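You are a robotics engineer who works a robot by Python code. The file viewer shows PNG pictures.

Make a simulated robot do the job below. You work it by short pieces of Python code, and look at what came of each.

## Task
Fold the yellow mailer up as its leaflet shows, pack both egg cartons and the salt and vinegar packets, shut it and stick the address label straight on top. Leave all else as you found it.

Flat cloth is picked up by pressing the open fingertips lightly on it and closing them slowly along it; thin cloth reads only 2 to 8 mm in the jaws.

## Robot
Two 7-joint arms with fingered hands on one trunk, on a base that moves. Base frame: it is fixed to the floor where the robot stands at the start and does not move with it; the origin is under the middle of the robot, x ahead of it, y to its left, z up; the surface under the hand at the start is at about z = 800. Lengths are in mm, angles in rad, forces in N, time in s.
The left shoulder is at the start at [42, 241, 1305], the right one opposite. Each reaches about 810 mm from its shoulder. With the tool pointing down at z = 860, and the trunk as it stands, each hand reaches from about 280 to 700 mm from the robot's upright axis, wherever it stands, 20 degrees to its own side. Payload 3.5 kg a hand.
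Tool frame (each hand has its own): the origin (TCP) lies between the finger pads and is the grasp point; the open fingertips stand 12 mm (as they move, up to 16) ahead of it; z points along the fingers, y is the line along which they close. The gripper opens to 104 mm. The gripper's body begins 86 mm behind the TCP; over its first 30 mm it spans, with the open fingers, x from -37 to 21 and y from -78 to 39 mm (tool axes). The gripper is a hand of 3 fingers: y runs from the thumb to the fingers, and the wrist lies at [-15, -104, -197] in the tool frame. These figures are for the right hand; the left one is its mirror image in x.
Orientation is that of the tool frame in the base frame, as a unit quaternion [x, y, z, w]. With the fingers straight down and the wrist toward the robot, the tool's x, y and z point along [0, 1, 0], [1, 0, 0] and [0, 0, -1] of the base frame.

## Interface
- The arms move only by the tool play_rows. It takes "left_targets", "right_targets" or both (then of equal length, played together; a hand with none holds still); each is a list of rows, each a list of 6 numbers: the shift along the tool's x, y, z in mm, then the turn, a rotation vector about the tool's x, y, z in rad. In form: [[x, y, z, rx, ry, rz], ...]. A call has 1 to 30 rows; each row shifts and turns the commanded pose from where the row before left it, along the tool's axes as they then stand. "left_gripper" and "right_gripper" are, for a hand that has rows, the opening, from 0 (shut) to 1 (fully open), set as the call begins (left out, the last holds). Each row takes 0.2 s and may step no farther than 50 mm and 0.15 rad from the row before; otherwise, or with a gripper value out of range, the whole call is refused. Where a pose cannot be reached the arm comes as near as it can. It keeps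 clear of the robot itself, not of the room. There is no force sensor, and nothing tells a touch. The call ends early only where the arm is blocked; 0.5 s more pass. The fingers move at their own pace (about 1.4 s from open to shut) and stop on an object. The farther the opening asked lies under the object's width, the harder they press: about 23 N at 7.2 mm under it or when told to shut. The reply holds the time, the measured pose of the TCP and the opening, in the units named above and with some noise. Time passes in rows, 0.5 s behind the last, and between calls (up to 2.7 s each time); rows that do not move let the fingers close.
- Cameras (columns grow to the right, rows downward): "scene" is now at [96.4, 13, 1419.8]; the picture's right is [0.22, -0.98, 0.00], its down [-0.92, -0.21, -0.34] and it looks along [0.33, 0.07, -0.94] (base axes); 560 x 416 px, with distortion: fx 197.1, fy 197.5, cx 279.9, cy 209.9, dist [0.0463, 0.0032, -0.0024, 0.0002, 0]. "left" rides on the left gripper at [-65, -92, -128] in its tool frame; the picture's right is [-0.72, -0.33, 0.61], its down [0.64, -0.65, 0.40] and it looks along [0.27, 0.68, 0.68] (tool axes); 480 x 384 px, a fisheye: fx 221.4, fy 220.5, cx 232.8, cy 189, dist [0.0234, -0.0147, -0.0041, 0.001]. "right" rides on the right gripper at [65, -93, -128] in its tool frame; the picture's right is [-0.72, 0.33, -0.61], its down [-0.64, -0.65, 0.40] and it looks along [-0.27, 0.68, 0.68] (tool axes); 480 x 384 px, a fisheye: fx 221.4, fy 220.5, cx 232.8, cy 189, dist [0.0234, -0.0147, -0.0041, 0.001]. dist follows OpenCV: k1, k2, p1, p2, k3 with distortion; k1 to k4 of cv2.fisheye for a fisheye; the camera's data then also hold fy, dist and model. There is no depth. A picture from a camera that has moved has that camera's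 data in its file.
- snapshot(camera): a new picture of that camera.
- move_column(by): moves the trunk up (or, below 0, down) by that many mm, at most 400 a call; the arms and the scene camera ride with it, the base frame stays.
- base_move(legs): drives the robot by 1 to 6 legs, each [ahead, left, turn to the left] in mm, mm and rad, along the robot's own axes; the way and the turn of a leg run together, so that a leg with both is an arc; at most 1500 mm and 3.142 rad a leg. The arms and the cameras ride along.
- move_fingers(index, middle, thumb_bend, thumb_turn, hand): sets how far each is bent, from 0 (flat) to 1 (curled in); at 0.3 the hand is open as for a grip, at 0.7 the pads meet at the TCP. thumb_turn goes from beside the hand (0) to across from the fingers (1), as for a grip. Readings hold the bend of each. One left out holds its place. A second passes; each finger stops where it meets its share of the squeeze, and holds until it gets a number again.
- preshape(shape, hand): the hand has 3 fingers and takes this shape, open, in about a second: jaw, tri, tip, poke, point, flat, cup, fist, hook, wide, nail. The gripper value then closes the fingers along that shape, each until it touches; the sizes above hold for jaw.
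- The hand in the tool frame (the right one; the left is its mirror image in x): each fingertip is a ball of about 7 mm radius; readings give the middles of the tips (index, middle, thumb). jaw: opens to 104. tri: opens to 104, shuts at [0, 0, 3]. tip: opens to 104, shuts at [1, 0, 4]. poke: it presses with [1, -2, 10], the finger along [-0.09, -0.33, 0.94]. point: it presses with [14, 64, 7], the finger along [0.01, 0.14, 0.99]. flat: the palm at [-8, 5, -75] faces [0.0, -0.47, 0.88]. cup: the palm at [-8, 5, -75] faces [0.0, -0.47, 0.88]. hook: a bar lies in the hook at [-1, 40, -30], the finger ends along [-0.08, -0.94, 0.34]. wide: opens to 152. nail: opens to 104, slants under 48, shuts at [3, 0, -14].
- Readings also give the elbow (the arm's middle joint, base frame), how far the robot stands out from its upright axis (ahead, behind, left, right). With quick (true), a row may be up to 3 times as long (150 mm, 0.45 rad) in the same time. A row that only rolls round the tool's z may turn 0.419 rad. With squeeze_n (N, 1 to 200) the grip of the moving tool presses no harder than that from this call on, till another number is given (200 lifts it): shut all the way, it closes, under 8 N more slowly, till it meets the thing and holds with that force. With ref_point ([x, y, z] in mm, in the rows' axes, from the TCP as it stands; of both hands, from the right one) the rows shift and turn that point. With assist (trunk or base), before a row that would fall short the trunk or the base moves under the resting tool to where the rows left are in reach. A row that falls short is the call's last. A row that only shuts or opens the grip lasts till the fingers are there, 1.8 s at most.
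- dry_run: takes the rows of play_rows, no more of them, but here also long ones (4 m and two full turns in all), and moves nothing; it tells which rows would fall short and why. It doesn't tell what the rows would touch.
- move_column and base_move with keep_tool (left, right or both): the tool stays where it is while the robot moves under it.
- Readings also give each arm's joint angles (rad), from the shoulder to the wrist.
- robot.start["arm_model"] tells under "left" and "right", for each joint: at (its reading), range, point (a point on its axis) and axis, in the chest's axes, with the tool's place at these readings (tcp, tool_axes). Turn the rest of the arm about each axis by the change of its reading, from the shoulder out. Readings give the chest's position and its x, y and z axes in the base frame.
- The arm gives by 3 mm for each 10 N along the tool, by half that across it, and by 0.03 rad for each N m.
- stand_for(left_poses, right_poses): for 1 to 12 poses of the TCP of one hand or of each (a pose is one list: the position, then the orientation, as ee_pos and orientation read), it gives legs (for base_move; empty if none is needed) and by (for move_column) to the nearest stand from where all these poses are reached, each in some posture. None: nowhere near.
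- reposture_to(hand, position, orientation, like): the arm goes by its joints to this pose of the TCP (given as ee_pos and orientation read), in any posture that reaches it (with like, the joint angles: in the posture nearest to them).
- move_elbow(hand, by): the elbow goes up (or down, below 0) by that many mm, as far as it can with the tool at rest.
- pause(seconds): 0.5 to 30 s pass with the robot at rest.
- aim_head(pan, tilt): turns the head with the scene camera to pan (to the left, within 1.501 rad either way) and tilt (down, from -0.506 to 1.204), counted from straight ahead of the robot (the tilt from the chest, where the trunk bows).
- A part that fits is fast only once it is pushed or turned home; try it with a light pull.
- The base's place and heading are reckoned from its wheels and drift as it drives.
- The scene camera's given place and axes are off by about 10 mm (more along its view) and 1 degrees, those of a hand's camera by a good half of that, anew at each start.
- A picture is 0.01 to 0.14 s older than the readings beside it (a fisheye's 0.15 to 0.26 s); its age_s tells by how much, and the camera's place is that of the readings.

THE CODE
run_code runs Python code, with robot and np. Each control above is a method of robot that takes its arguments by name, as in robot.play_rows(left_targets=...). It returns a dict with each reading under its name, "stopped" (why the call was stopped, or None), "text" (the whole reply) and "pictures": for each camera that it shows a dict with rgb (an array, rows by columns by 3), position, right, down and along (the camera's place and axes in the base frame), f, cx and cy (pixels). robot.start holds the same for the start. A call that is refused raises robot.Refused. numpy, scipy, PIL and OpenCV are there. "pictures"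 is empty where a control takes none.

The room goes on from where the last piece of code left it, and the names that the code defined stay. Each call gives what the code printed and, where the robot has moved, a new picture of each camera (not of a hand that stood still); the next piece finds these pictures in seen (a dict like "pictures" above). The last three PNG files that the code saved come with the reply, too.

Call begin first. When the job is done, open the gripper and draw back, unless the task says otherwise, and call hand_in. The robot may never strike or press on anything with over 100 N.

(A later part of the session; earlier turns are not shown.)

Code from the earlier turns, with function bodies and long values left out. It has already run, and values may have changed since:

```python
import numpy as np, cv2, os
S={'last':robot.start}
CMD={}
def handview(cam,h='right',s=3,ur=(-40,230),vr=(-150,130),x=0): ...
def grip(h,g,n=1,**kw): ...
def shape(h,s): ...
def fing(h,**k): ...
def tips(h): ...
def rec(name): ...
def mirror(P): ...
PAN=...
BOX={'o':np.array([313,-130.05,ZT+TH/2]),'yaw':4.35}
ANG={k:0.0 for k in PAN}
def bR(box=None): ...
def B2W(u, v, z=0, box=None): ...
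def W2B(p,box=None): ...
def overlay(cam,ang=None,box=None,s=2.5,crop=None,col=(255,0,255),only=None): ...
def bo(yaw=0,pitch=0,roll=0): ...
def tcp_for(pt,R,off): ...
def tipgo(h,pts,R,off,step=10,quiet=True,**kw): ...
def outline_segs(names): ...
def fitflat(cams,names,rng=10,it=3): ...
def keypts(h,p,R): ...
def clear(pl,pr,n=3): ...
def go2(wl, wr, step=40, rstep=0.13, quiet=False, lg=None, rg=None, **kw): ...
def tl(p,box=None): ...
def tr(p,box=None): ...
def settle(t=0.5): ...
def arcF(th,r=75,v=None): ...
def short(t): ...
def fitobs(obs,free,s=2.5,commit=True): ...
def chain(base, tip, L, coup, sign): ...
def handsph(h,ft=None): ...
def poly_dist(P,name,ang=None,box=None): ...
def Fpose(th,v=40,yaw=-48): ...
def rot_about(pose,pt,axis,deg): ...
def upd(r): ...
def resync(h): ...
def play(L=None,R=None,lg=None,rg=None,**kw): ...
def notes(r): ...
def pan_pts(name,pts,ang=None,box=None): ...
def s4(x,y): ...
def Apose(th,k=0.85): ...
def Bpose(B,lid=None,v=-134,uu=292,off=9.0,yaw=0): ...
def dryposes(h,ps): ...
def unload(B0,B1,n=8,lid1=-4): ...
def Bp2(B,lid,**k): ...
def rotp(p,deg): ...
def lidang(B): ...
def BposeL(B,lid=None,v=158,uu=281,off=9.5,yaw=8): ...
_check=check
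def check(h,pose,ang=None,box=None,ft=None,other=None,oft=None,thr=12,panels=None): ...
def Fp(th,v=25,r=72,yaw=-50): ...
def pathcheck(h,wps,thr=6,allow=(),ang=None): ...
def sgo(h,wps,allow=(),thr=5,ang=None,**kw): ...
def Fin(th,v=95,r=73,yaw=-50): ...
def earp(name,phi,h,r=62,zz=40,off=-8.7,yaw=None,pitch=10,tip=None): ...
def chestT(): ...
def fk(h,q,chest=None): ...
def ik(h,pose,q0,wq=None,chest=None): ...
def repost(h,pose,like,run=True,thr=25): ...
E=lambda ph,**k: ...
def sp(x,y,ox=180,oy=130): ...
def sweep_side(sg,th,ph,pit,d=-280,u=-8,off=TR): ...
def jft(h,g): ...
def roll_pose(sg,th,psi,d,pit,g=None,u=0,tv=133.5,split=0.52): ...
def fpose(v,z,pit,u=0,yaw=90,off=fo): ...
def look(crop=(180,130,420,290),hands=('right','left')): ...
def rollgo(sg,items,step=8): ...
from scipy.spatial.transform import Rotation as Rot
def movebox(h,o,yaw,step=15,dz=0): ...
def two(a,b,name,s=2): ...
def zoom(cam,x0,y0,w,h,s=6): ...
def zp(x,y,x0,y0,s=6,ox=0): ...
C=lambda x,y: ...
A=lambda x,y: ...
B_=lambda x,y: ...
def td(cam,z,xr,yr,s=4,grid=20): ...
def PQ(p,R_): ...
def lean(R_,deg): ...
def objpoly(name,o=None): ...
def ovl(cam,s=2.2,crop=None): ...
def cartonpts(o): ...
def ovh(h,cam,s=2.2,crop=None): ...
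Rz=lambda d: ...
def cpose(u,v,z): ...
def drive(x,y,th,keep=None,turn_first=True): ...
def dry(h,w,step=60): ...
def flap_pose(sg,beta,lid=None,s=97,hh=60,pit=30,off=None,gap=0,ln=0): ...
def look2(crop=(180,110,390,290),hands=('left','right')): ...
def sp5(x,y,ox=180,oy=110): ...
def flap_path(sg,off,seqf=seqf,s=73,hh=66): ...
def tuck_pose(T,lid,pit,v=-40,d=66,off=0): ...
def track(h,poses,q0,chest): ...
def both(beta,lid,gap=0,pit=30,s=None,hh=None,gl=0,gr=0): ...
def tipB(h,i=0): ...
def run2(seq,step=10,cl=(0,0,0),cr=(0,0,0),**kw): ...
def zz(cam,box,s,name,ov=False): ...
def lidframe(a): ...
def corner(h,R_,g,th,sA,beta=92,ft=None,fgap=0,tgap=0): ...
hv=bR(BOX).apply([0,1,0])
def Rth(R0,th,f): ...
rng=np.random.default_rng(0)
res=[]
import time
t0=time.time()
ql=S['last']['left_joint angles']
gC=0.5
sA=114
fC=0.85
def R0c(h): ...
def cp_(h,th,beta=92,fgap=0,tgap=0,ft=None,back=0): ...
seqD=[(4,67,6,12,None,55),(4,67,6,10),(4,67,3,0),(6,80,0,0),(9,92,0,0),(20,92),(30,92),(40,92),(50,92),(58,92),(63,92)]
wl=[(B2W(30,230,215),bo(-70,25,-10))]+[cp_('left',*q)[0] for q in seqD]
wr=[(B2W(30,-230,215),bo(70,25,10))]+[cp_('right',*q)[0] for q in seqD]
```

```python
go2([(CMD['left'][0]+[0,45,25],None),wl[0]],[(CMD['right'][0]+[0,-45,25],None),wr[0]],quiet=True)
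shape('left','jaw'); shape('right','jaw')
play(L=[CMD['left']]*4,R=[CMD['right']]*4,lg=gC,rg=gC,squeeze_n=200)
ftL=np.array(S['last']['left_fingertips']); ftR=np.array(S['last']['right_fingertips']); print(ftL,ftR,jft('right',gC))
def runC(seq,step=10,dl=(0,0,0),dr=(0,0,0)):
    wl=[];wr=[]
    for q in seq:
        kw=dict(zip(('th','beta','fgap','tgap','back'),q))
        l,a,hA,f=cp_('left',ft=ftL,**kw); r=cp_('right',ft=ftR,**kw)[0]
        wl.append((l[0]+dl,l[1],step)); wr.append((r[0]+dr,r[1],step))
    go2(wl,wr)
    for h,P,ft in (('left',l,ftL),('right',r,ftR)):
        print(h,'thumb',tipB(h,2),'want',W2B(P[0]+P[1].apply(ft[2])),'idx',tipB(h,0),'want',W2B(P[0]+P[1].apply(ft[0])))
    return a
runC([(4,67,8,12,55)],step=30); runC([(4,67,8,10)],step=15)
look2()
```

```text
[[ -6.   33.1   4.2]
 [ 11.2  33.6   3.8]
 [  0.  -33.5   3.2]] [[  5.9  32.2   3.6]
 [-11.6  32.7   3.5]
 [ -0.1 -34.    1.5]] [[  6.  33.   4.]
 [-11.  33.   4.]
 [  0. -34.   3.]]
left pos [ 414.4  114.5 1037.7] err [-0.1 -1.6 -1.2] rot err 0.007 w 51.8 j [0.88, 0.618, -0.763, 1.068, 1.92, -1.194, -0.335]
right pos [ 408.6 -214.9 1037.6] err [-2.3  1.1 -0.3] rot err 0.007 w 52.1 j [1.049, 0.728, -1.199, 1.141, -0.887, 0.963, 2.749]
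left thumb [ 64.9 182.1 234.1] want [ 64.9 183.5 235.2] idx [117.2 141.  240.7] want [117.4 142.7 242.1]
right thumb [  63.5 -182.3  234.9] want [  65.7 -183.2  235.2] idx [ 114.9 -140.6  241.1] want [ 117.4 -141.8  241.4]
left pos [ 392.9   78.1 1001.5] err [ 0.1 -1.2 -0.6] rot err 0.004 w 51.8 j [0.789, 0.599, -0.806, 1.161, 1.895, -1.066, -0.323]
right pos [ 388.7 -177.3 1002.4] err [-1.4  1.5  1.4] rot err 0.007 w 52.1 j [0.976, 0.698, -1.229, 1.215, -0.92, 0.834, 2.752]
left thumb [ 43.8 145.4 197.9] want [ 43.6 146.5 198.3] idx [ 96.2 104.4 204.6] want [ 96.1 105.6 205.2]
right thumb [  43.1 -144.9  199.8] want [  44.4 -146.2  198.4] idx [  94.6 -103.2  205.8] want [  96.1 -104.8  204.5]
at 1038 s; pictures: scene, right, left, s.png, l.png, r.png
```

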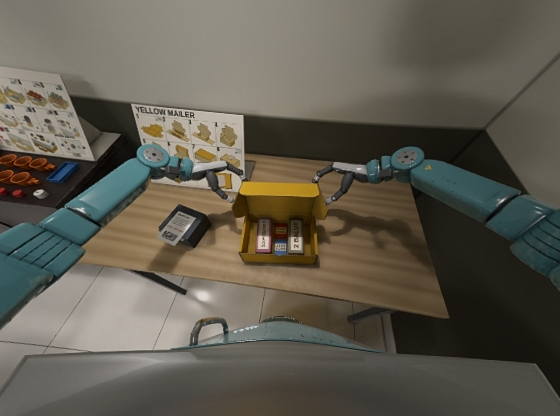

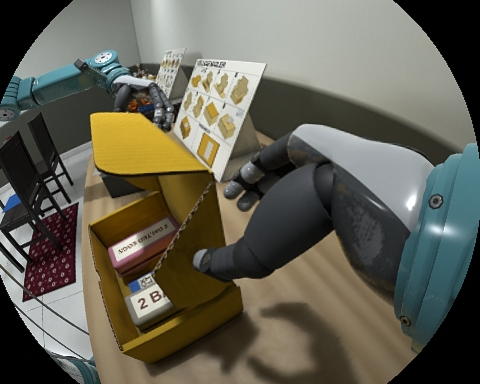

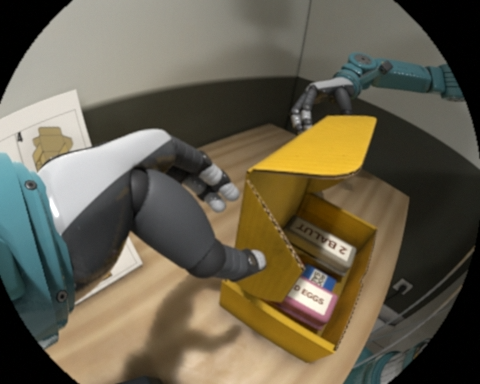

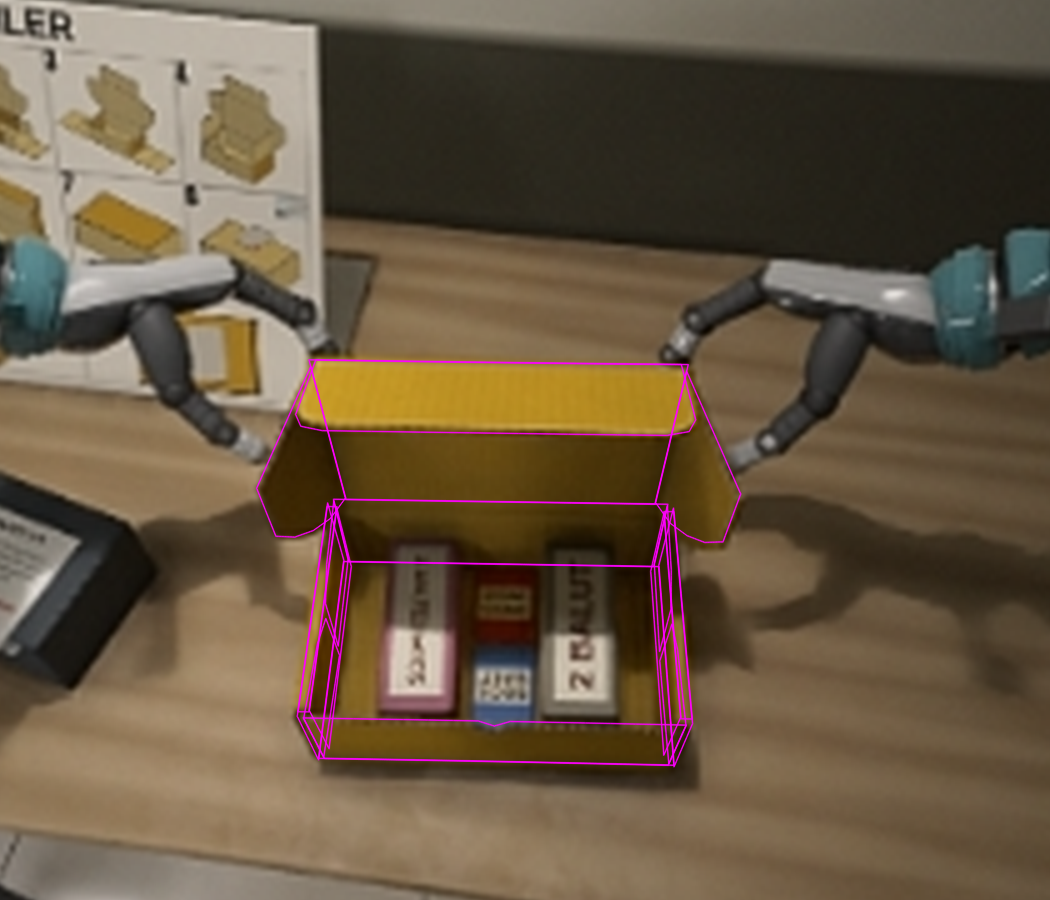

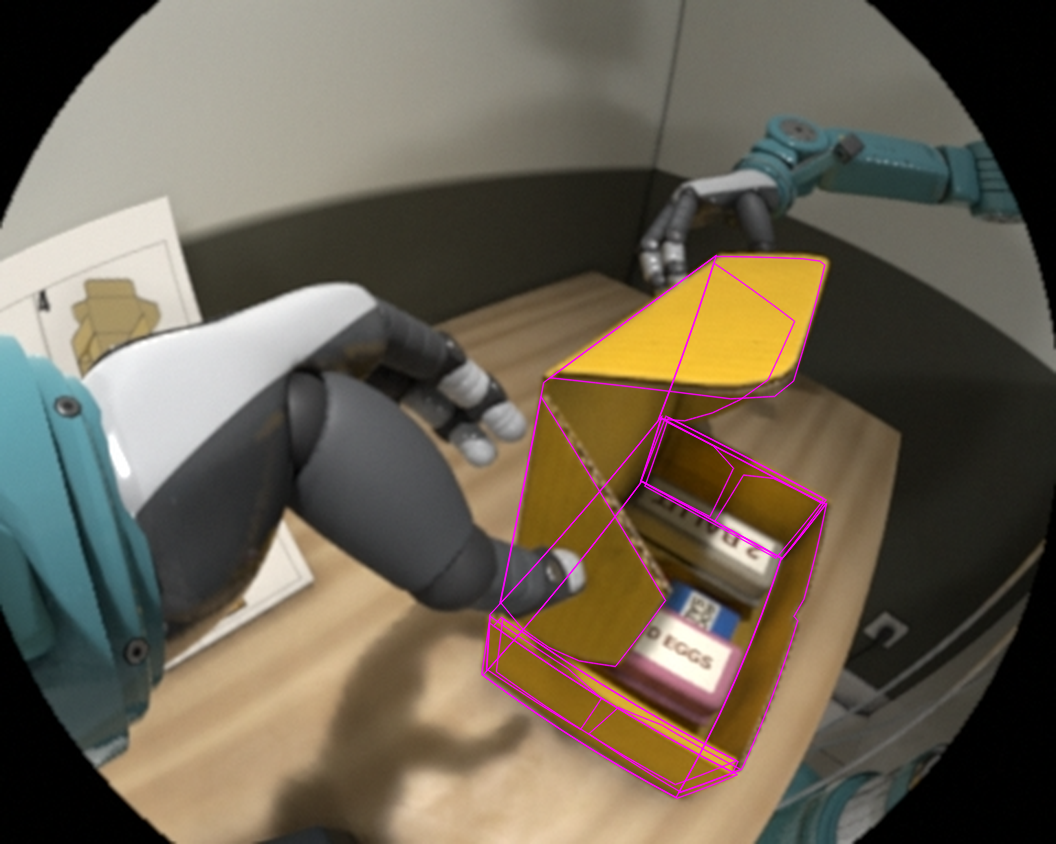

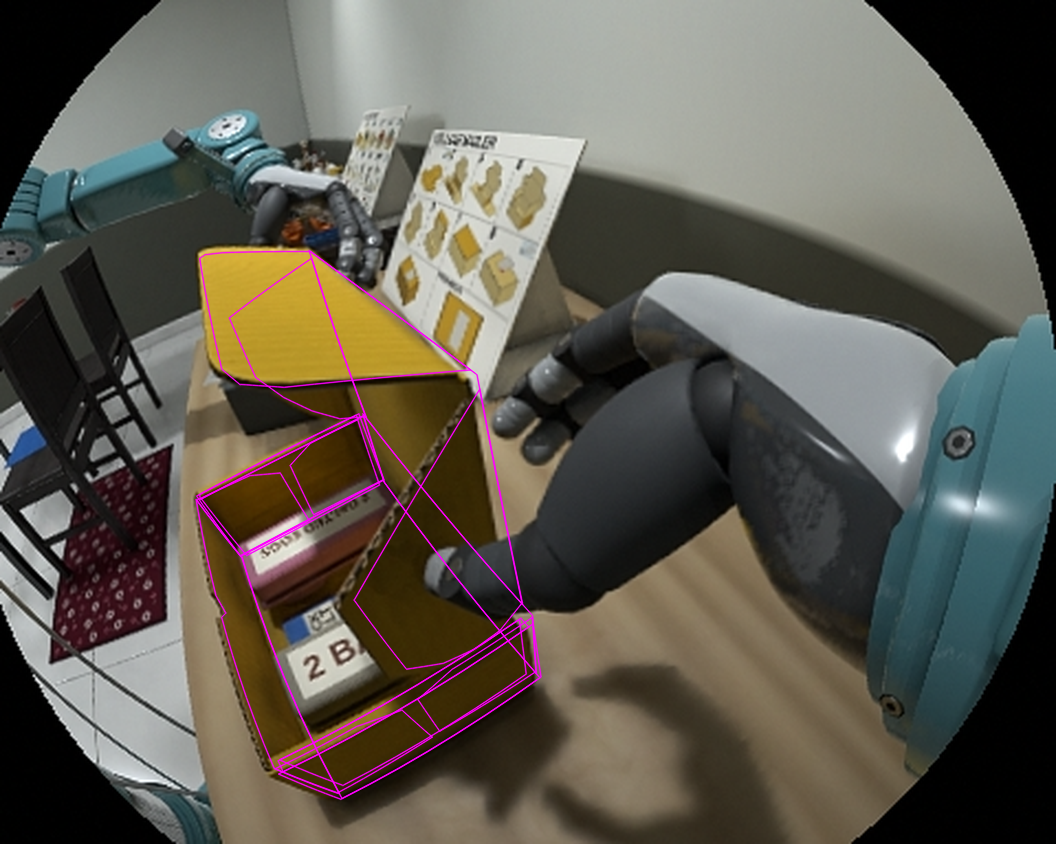

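```python
a=runC([(4,67,4,0),(6,80,1,0),(9,92,0,0),(18,92)],step=8); ANG.update(a)
look2()
```

```text
left pos [356.5  49.9 992.5] err [-0.5 -1.4 -0.5] rot err 0.005 w 52.6 j [0.595, 0.679, -0.77, 1.482, 1.812, -0.822, -0.365]
right pos [ 353.9 -151.4  990.6] err [-1.3 -1.1 -1.5] rot err 0.007 w 51.6 j [0.859, 0.794, -1.236, 1.518, -1.016, 0.545, 2.693]
left thumb [  8.8 116.6 183.4] want [  9.6 118.1 183.4] idx [ 59.   75.8 200.5] want [ 59.5  77.2 200.9]
right thumb [   9.1 -119.4  182.1] want [  10.4 -118.1  183.6] idx [ 58.3 -77.8 198.6] want [ 59.7 -76.7 200.3]
at 1041 s; pictures: scene, right, left, s.png, l.png, r.png
```

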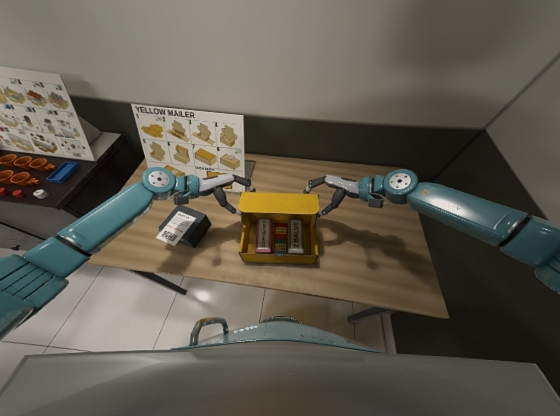

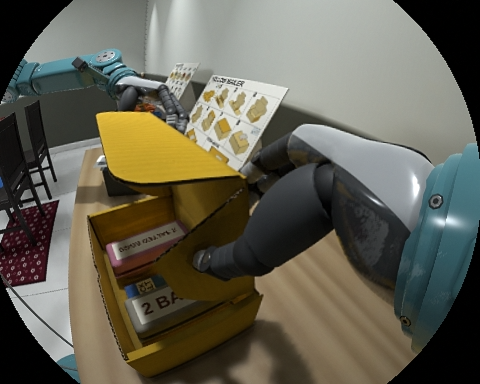

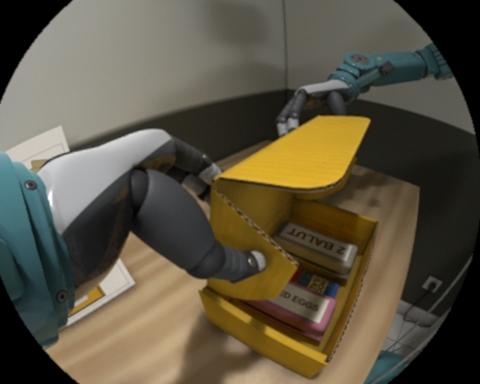

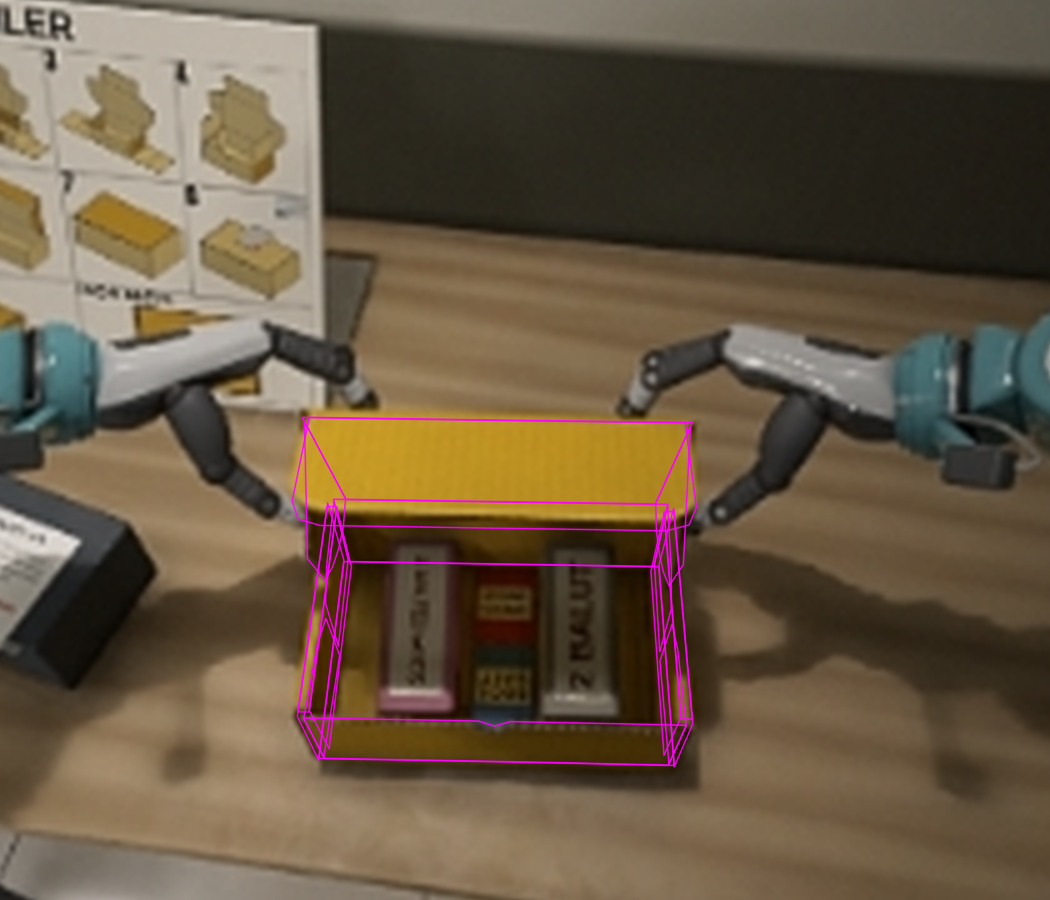

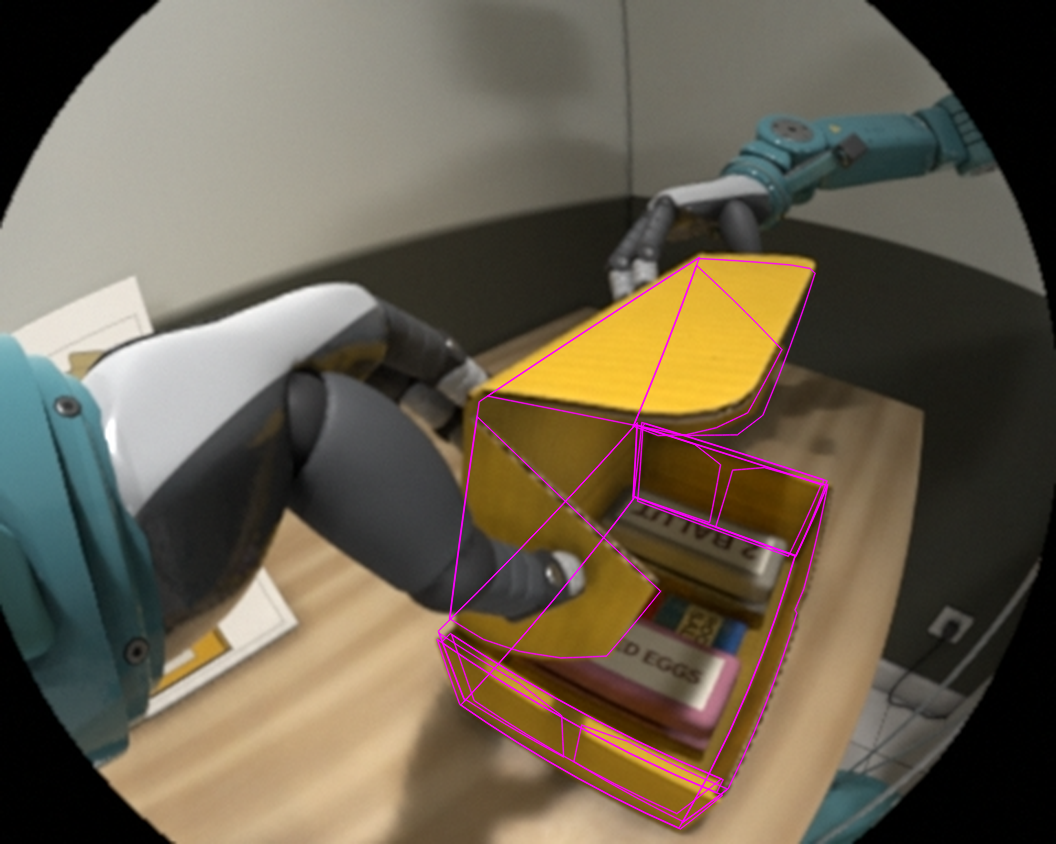

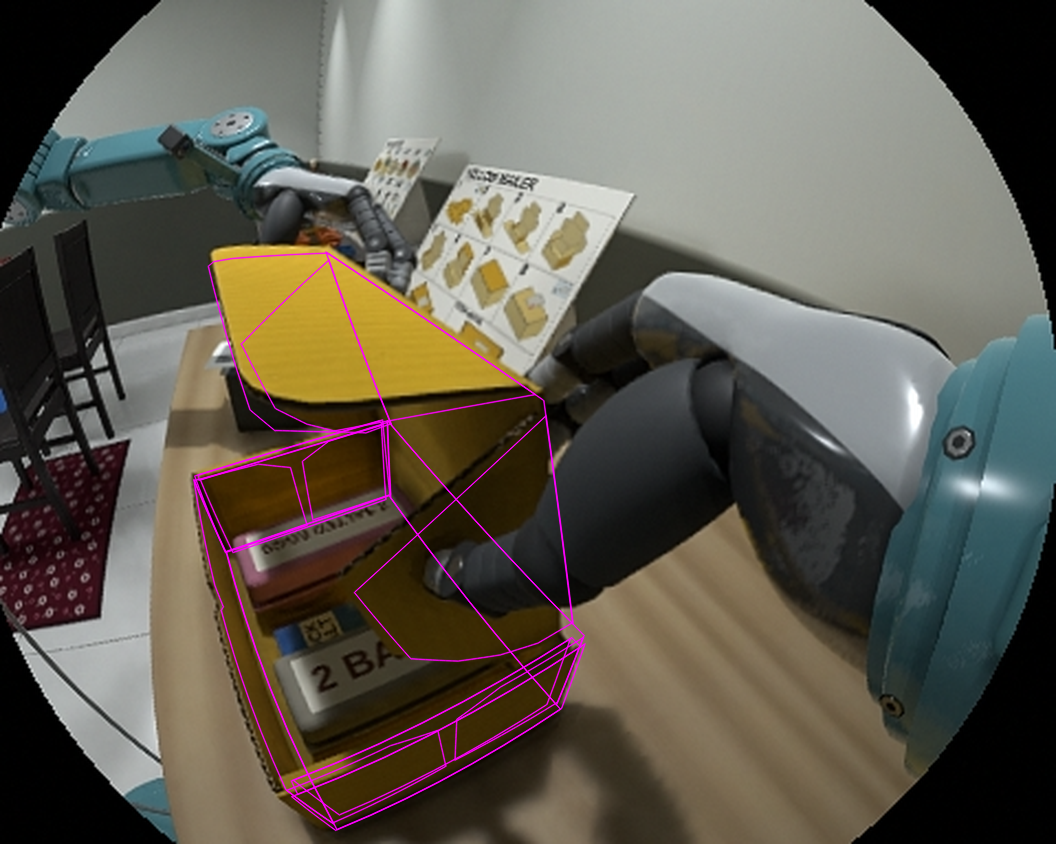

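```python
def Rth(R0,th,f): 
    rho=0.85*(th-35) if th<18 else 0.85*(18-35)+0.4*(th-18)
    return Rot.from_rotvec(-hv*np.radians(rho))*R0
for th in (28,40,50,58,64):
    L_,a,hA,f=cp_('left',th,ft=ftL); R_,_,_,_=cp_('right',th,ft=ftR)
    print(th,'h %.0f'%hA,np.round(f).tolist(),check('left',L_,a,ft=ftL,other=R_,oft=ftR,thr=12))
o=track('right',[cp_('right',th,ft=ftR)[0] for th in (28,40,50,58,64)],S['last']['right_joint angles'],None); print([x[3] for x in o])
print(dry('right',[cp_('right',th,ft=ftR)[0] for th in (28,40,50,58,64)]),dry('left',[cp_('left',th,ft=ftL)[0] for th in (28,40,50,58,64)]))
a=runC([(28,92),(40,92)],step=8); ANG.update(a); ANG['lid']=38
look2()
```

```text
28 h 44 [[112.0, 77.0, -9.0], [99.0, 86.0, -14.0]] {'idx3-lid': 0.0, 'th3-dL': 0.0, 'mid3-lid': 5.3}
40 h 43 [[105.0, 77.0, -9.0], [91.0, 86.0, -12.0]] {'idx3-lid': 0.0, 'th3-dL': 0.0, 'mid3-lid': 3.6}
50 h 42 [[100.0, 77.0, -9.0], [86.0, 86.0, -11.0]] {'idx3-lid': 0.0, 'th3-dL': 0.0, 'mid3-lid': 2.1}
58 h 41 [[96.0, 77.0, -9.0], [81.0, 87.0, -9.0]] {'idx3-lid': 0.0, 'th3-dL': 0.0, 'mid3-lid': 0.9}
64 h 40 [[93.0, 77.0, -9.0], [78.0, 87.0, -9.0]] {'mid3-lid': -0.0, 'idx3-lid': 0.0, 'th3-dL': 0.0, 'th3-bL': 11.7, 'th3-IL': 11.7}
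[array([ 0.8,  0.8, -1.2,  1.6, -1. ,  0.5,  2.6]), array([ 0.7,  0.9, -1.2,  1.6, -0.9,  0.4,  2.4]), array([ 0.7,  0.9, -1.2,  1.6, -0.8,  0.3,  2.2]), array([ 0.6,  0.8, -1.2,  1.6, -0.6,  0.3,  1.9]), array([ 0.6,  0.8, -1.2,  1.6, -0.5,  0.3,  1.7])]
ok ok
left pos [324.5  50.6 963.3] err [ 0.3 -1.1  0.4] rot err 0.006 w 52.6 j [0.417, 0.728, -0.737, 1.602, 1.836, -0.667, -0.574]
right pos [ 321.3 -150.6  963. ] err [-1.3 -0.7  0.6] rot err 0.005 w 52.5 j [0.665, 0.84, -1.159, 1.637, -1.016, 0.396, 2.464]
left thumb [-22.7 117.9 149.8] want [-21.4 118.1 149.2] idx [ 26.5  75.2 175.4] want [ 25.3  77.2 174.2]
right thumb [ -22.3 -117.8  148.5] want [ -20.6 -118.1  149.8] idx [ 24.2 -77.5 174.4] want [ 25.6 -76.8 173.8]
at 1043 s; pictures: scene, right, left, s.png, l.png, r.png
```

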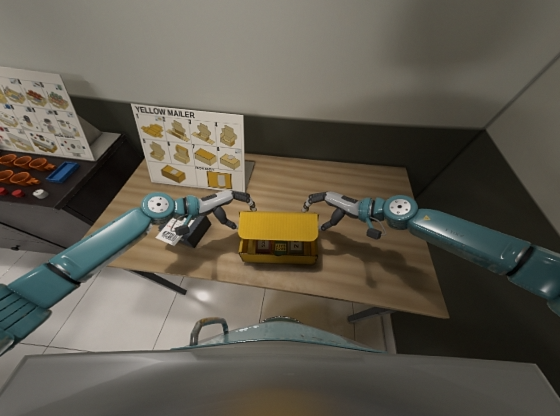

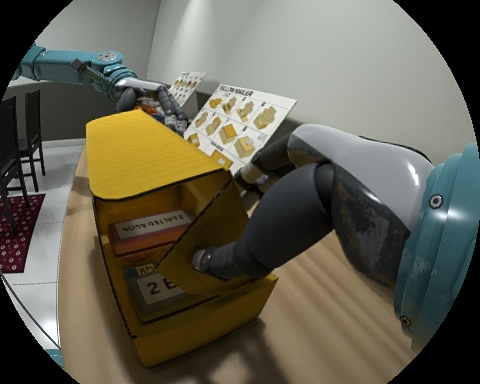

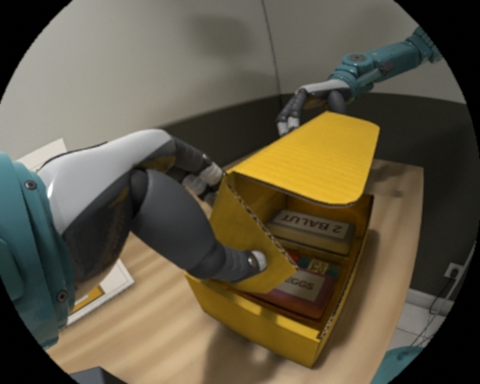

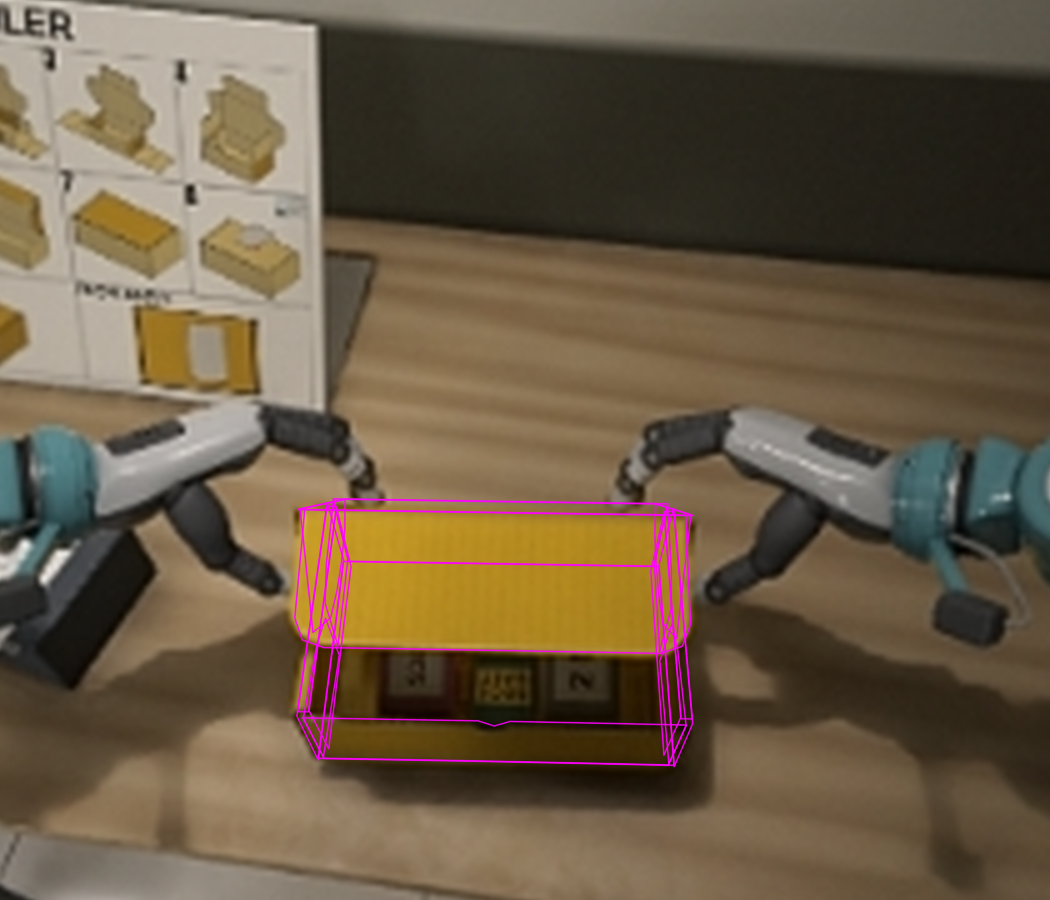

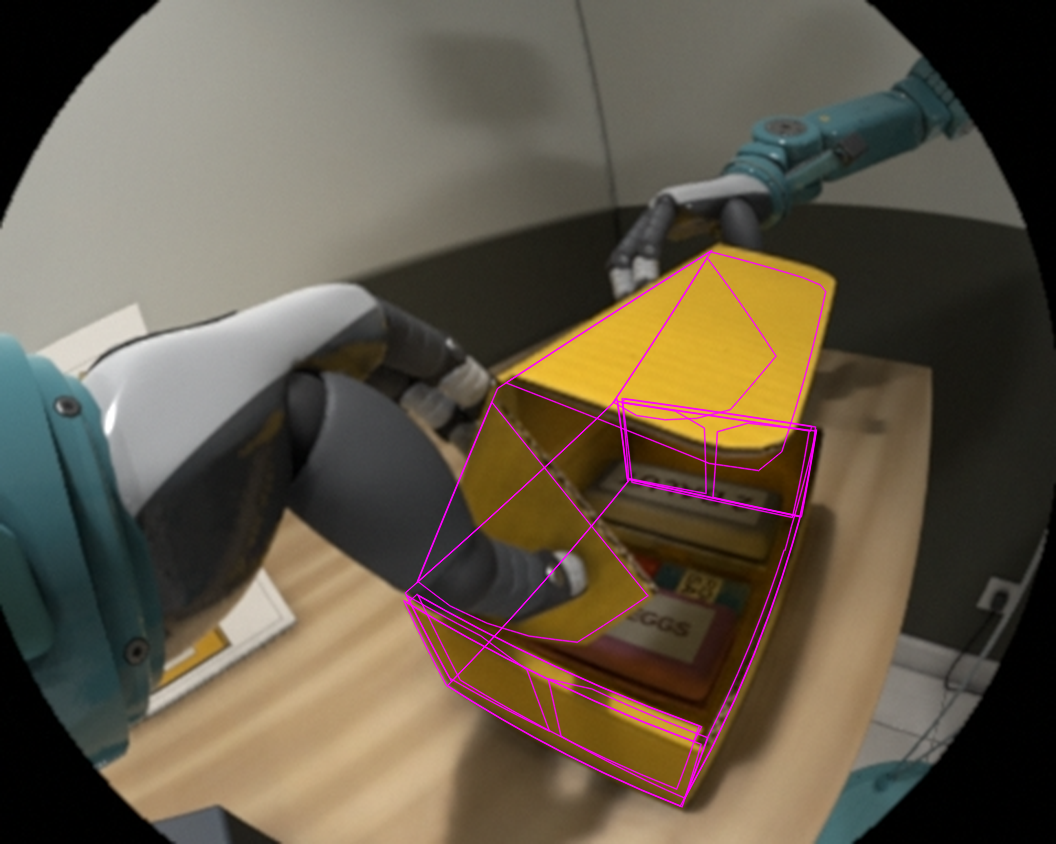

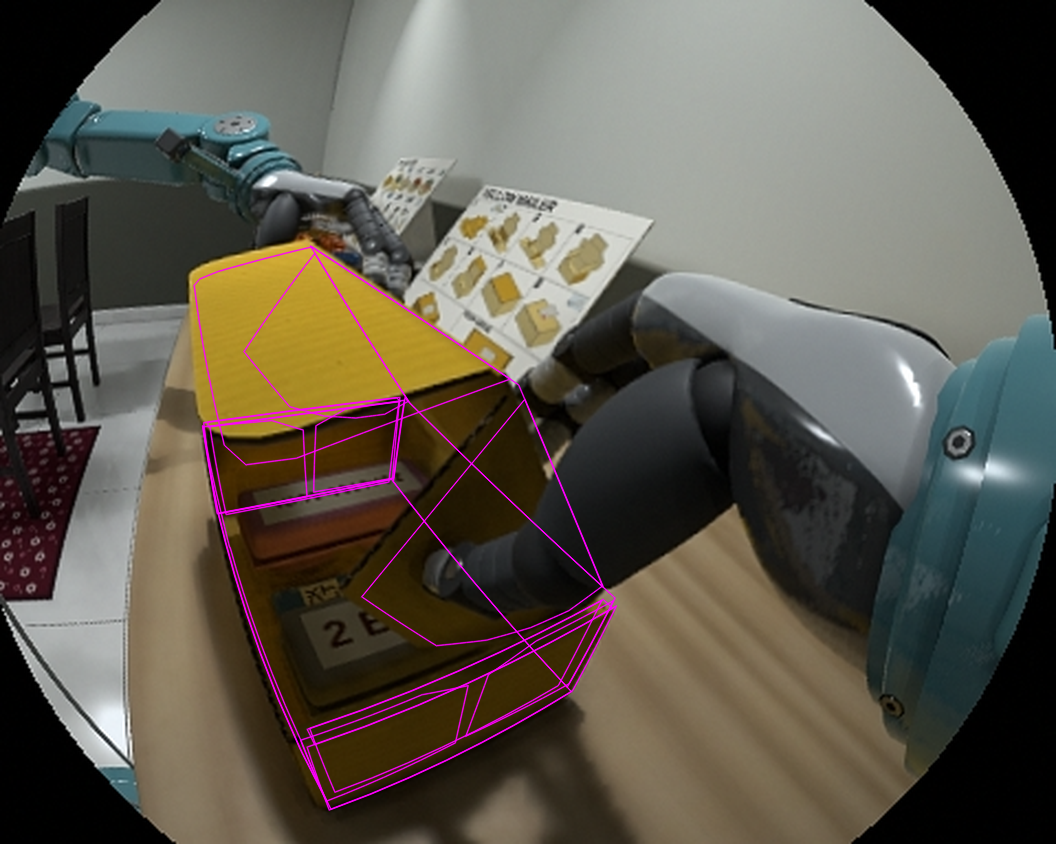

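```python
ANG['T']=65
a=runC([(50,91.5),(58,91),(64,91)],step=8); ANG.update(a); ANG['lid']=62
look2()
```

```text
left pos [306.1  52.1 922.4] err [-0.3 -0.7 -0.2] rot err 0.005 w 51.7 j [0.234, 0.66, -0.623, 1.571, 1.913, -0.623, -0.948]
right pos [ 302.8 -148.8  923.2] err [-2.   1.7  0.6] rot err 0.007 w 52.7 j [0.41, 0.773, -0.962, 1.604, -0.949, 0.382, 2.08]
left thumb [-37.3 118.  104.2] want [-36.5 118.9 104.7] idx [  4.8  77.1 137.2] want [  5.3  78.  137.2]
right thumb [ -39.2 -116.2  105.8] want [ -35.9 -118.9  105.8] idx [  3.7 -76.  137.8] want [  5.6 -77.6 137.2]
at 1045 s; pictures: scene, right, left, s.png, l.png, r.png
```

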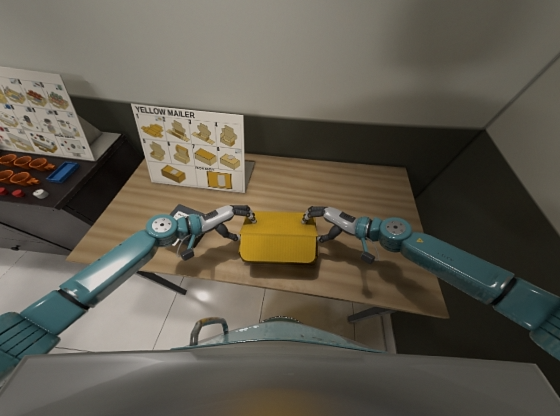

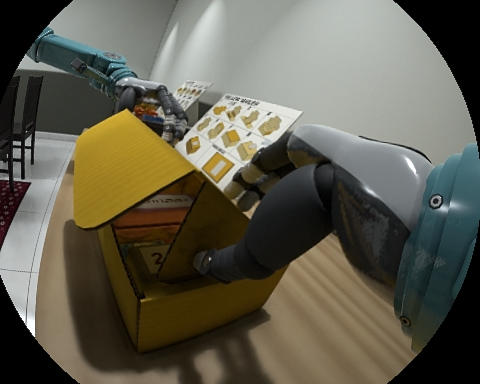

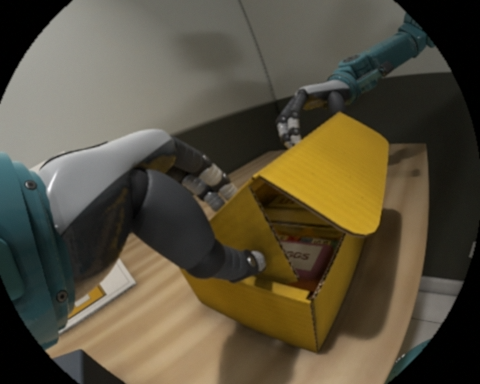

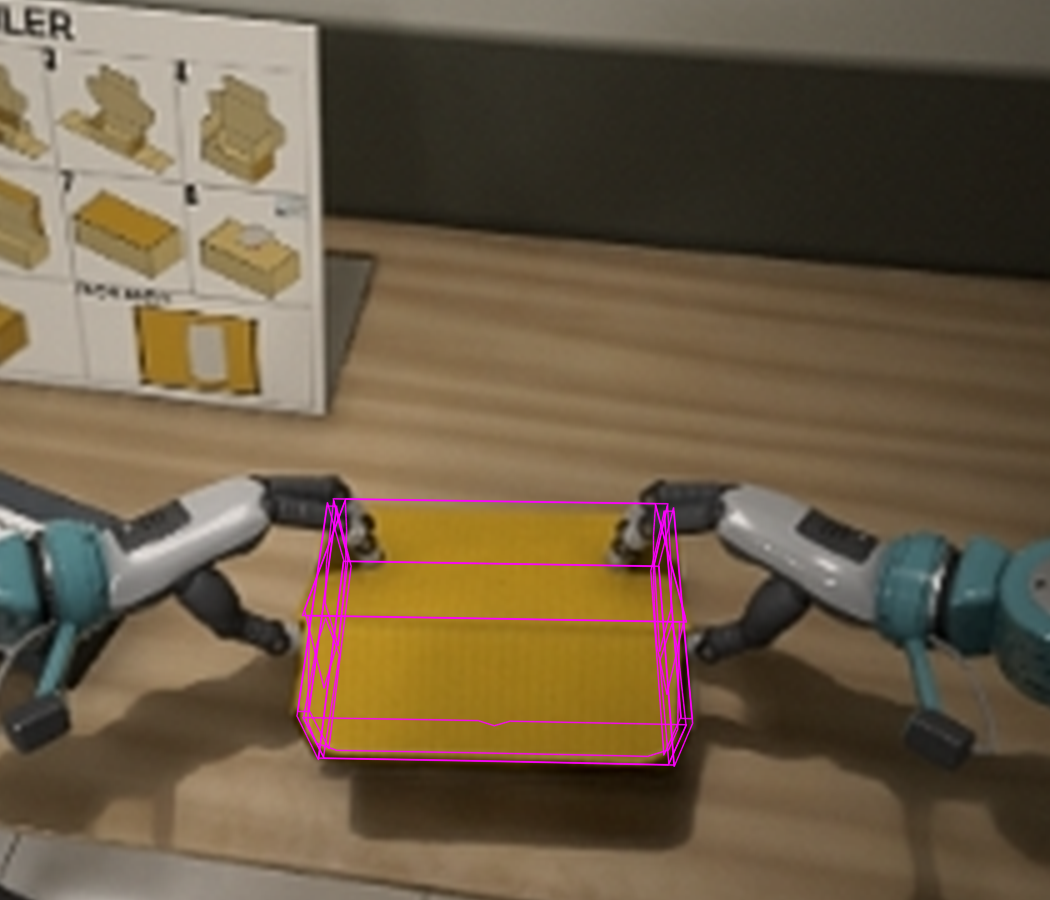

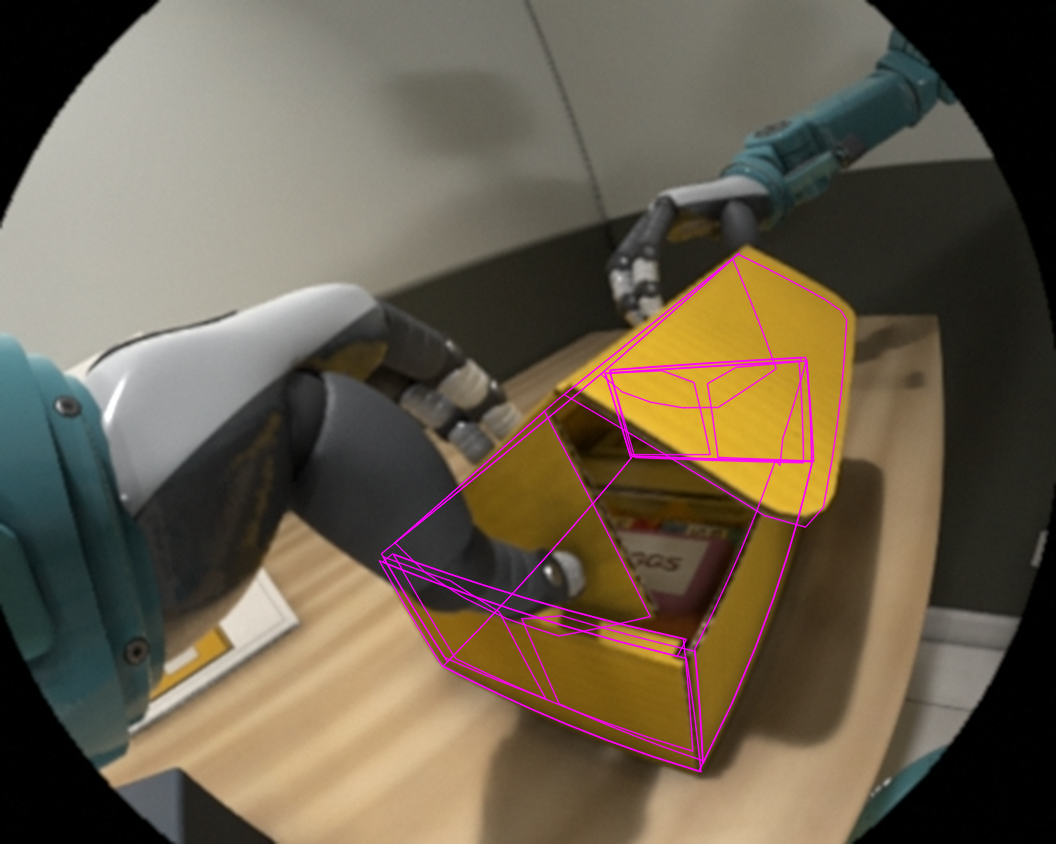

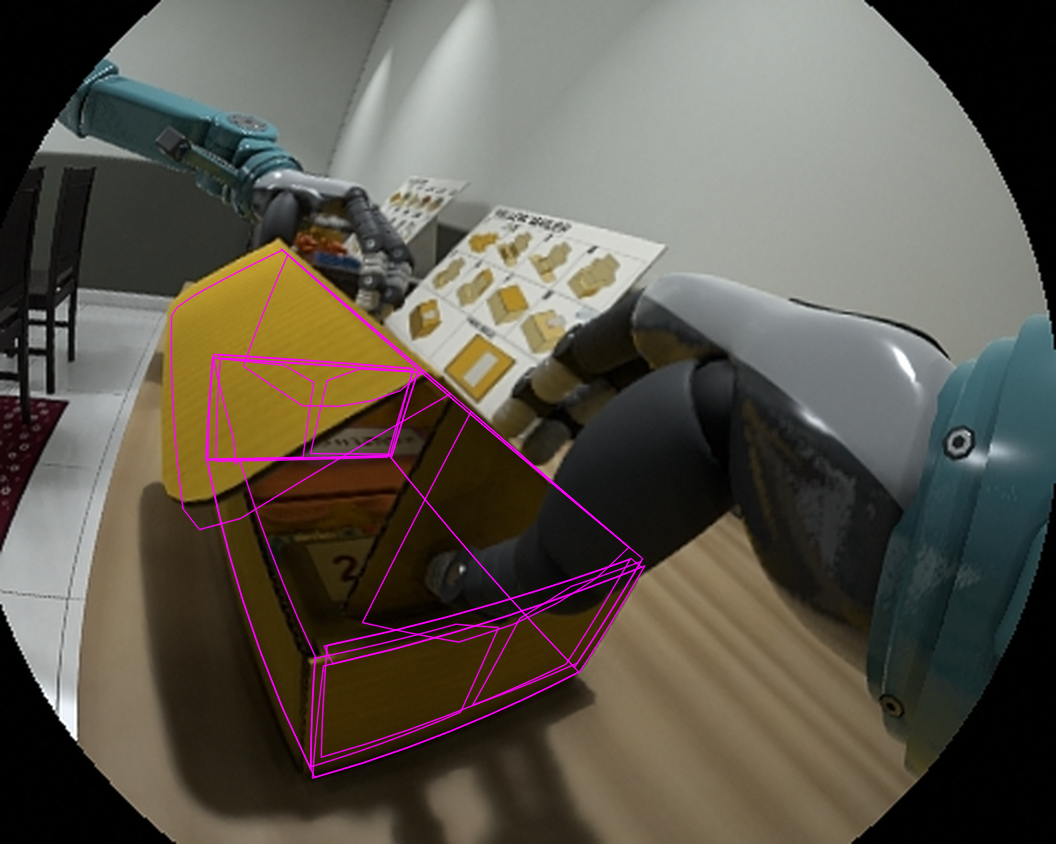

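```python
a=runC([(60,91,0,4),(58,91,0,10)],step=5); ANG.update(lid=56.5,dL=88,dR=88)
def thold(h,th,T,sf=100,d=52,v=-15,fgap=0,tgap=0,yaw=0):
    a=dict(ANG); a.update(lid=th,T=T)
    pf=pan_pts('lid',[(163+sf,v,-8.6-fgap)],a)[0]; pt=pan_pts('T',[(316+d,v,-8.6-tgap)],a)[0]
    dv=W2B(pf)-W2B(pt); D=np.hypot(dv[0],dv[2]); g=(D-15)/104
    pit=np.degrees(np.arctan2(dv[2],dv[0]))+np.degrees(1/D)
    R_=bo(yaw,pit); ft=jft(h,g)
    return (pt-R_.apply(ft[2]),R_),a,g,pit
for q in [(57,65,100,52,-15,8,8),(57,65),(57,80),(57,92),(57,105),(62,105),(68,104)]:
    P,a,g,pit=thold('right',*q)
    tip=W2B(pan_pts('T',[(394,0,-1.4)],a)[0])
    print(q,'g %.2f pit %.0f'%(g,pit),W2B(P[0]),'tip',tip,check('right',P,a,ft=jft('right',g),other=CMD['left'],thr=12))
print('front top',W2B(pan_pts('F',[(-163,50,1.4)])[0]),PAN['F'],'hinge',W2B(pan_pts('lid',[(163,0)])[0]))
look2()
```

```text
left pos [307.4  62.7 932. ] err [-1.8 -0.  -0.9] rot err 0.002 w 50.7 j [0.258, 0.698, -0.63, 1.587, 1.909, -0.642, -0.873]
right pos [ 307.3 -159.3  934.3] err [-0.   1.2  1.6] rot err 0.003 w 52.0 j [0.457, 0.812, -0.991, 1.618, -0.944, 0.398, 2.15]
left thumb [-36.8 128.4 115.9] want [-34.6 128.9 116. ] idx [  5.9  89.2 145.4] want [  8.6  88.  146.7]
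right thumb [ -35.  -126.3  117.5] want [ -34.  -128.9  116.9] idx [  8.7 -86.3 148.1] want [  8.8 -87.6 146.5]
(57, 65, 100, 52, -15, 8, 8) g 0.88 pit -3 [-41.5 -15.  163.4] tip [-110.5    0.   137. ] {'mid3-lid': 8.0, 'idx3-lid': 8.0, 'th3-T': 8.0}
(57, 65) g 0.80 pit -3 [-41.9 -15.  156.7] tip [-110.5    0.   137. ] {'mid3-lid': 0.0, 'idx3-lid': 0.0, 'th3-T': 0.0}
(57, 80) g 0.74 pit 5 [-39.2 -15.  150.7] tip [-98.5   0.  120.5] {'mid3-lid': 0.0, 'idx3-lid': 0.0, 'th3-T': 0.0}
(57, 92) g 0.68 pit 11 [-35.9 -15.  146.5] tip [-86.1  -0.  109.9] {'mid3-lid': 0.0, 'idx3-lid': 0.0, 'th3-T': -0.0}
(57, 105) g 0.60 pit 17 [-31.5 -15.  142.9] tip [-70.5  -0.  101.6] {'mid3-lid': 0.0, 'idx3-lid': 0.0, 'th3-T': -0.0}
(62, 105) g 0.60 pit 22 [-36.1 -15.  132.8] tip [-71.4   0.   88.2] {'mid3-lid': 0.0, 'idx3-lid': 0.0, 'th3-T': -0.0}
(68, 104) g 0.61 pit 28 [-40.8 -15.  120.2] tip [-72.2   0.   72.3] {'mid3-lid': 0.0, 'idx3-lid': 0.0, 'th3-T': 0.0, 'th3-F': 7.6}
front top [-79.7  50.   85.4] ('base', ((-79, 0), (0, 1)), [(-79, -120), (-162, -120), (-162, -10), (-153, 0), (-162, 10), (-162, 120), (-79, 120)]) hinge [82.7  0.  85.3]
at 1046 s; pictures: scene, right, left, s.png, l.png, r.png
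```

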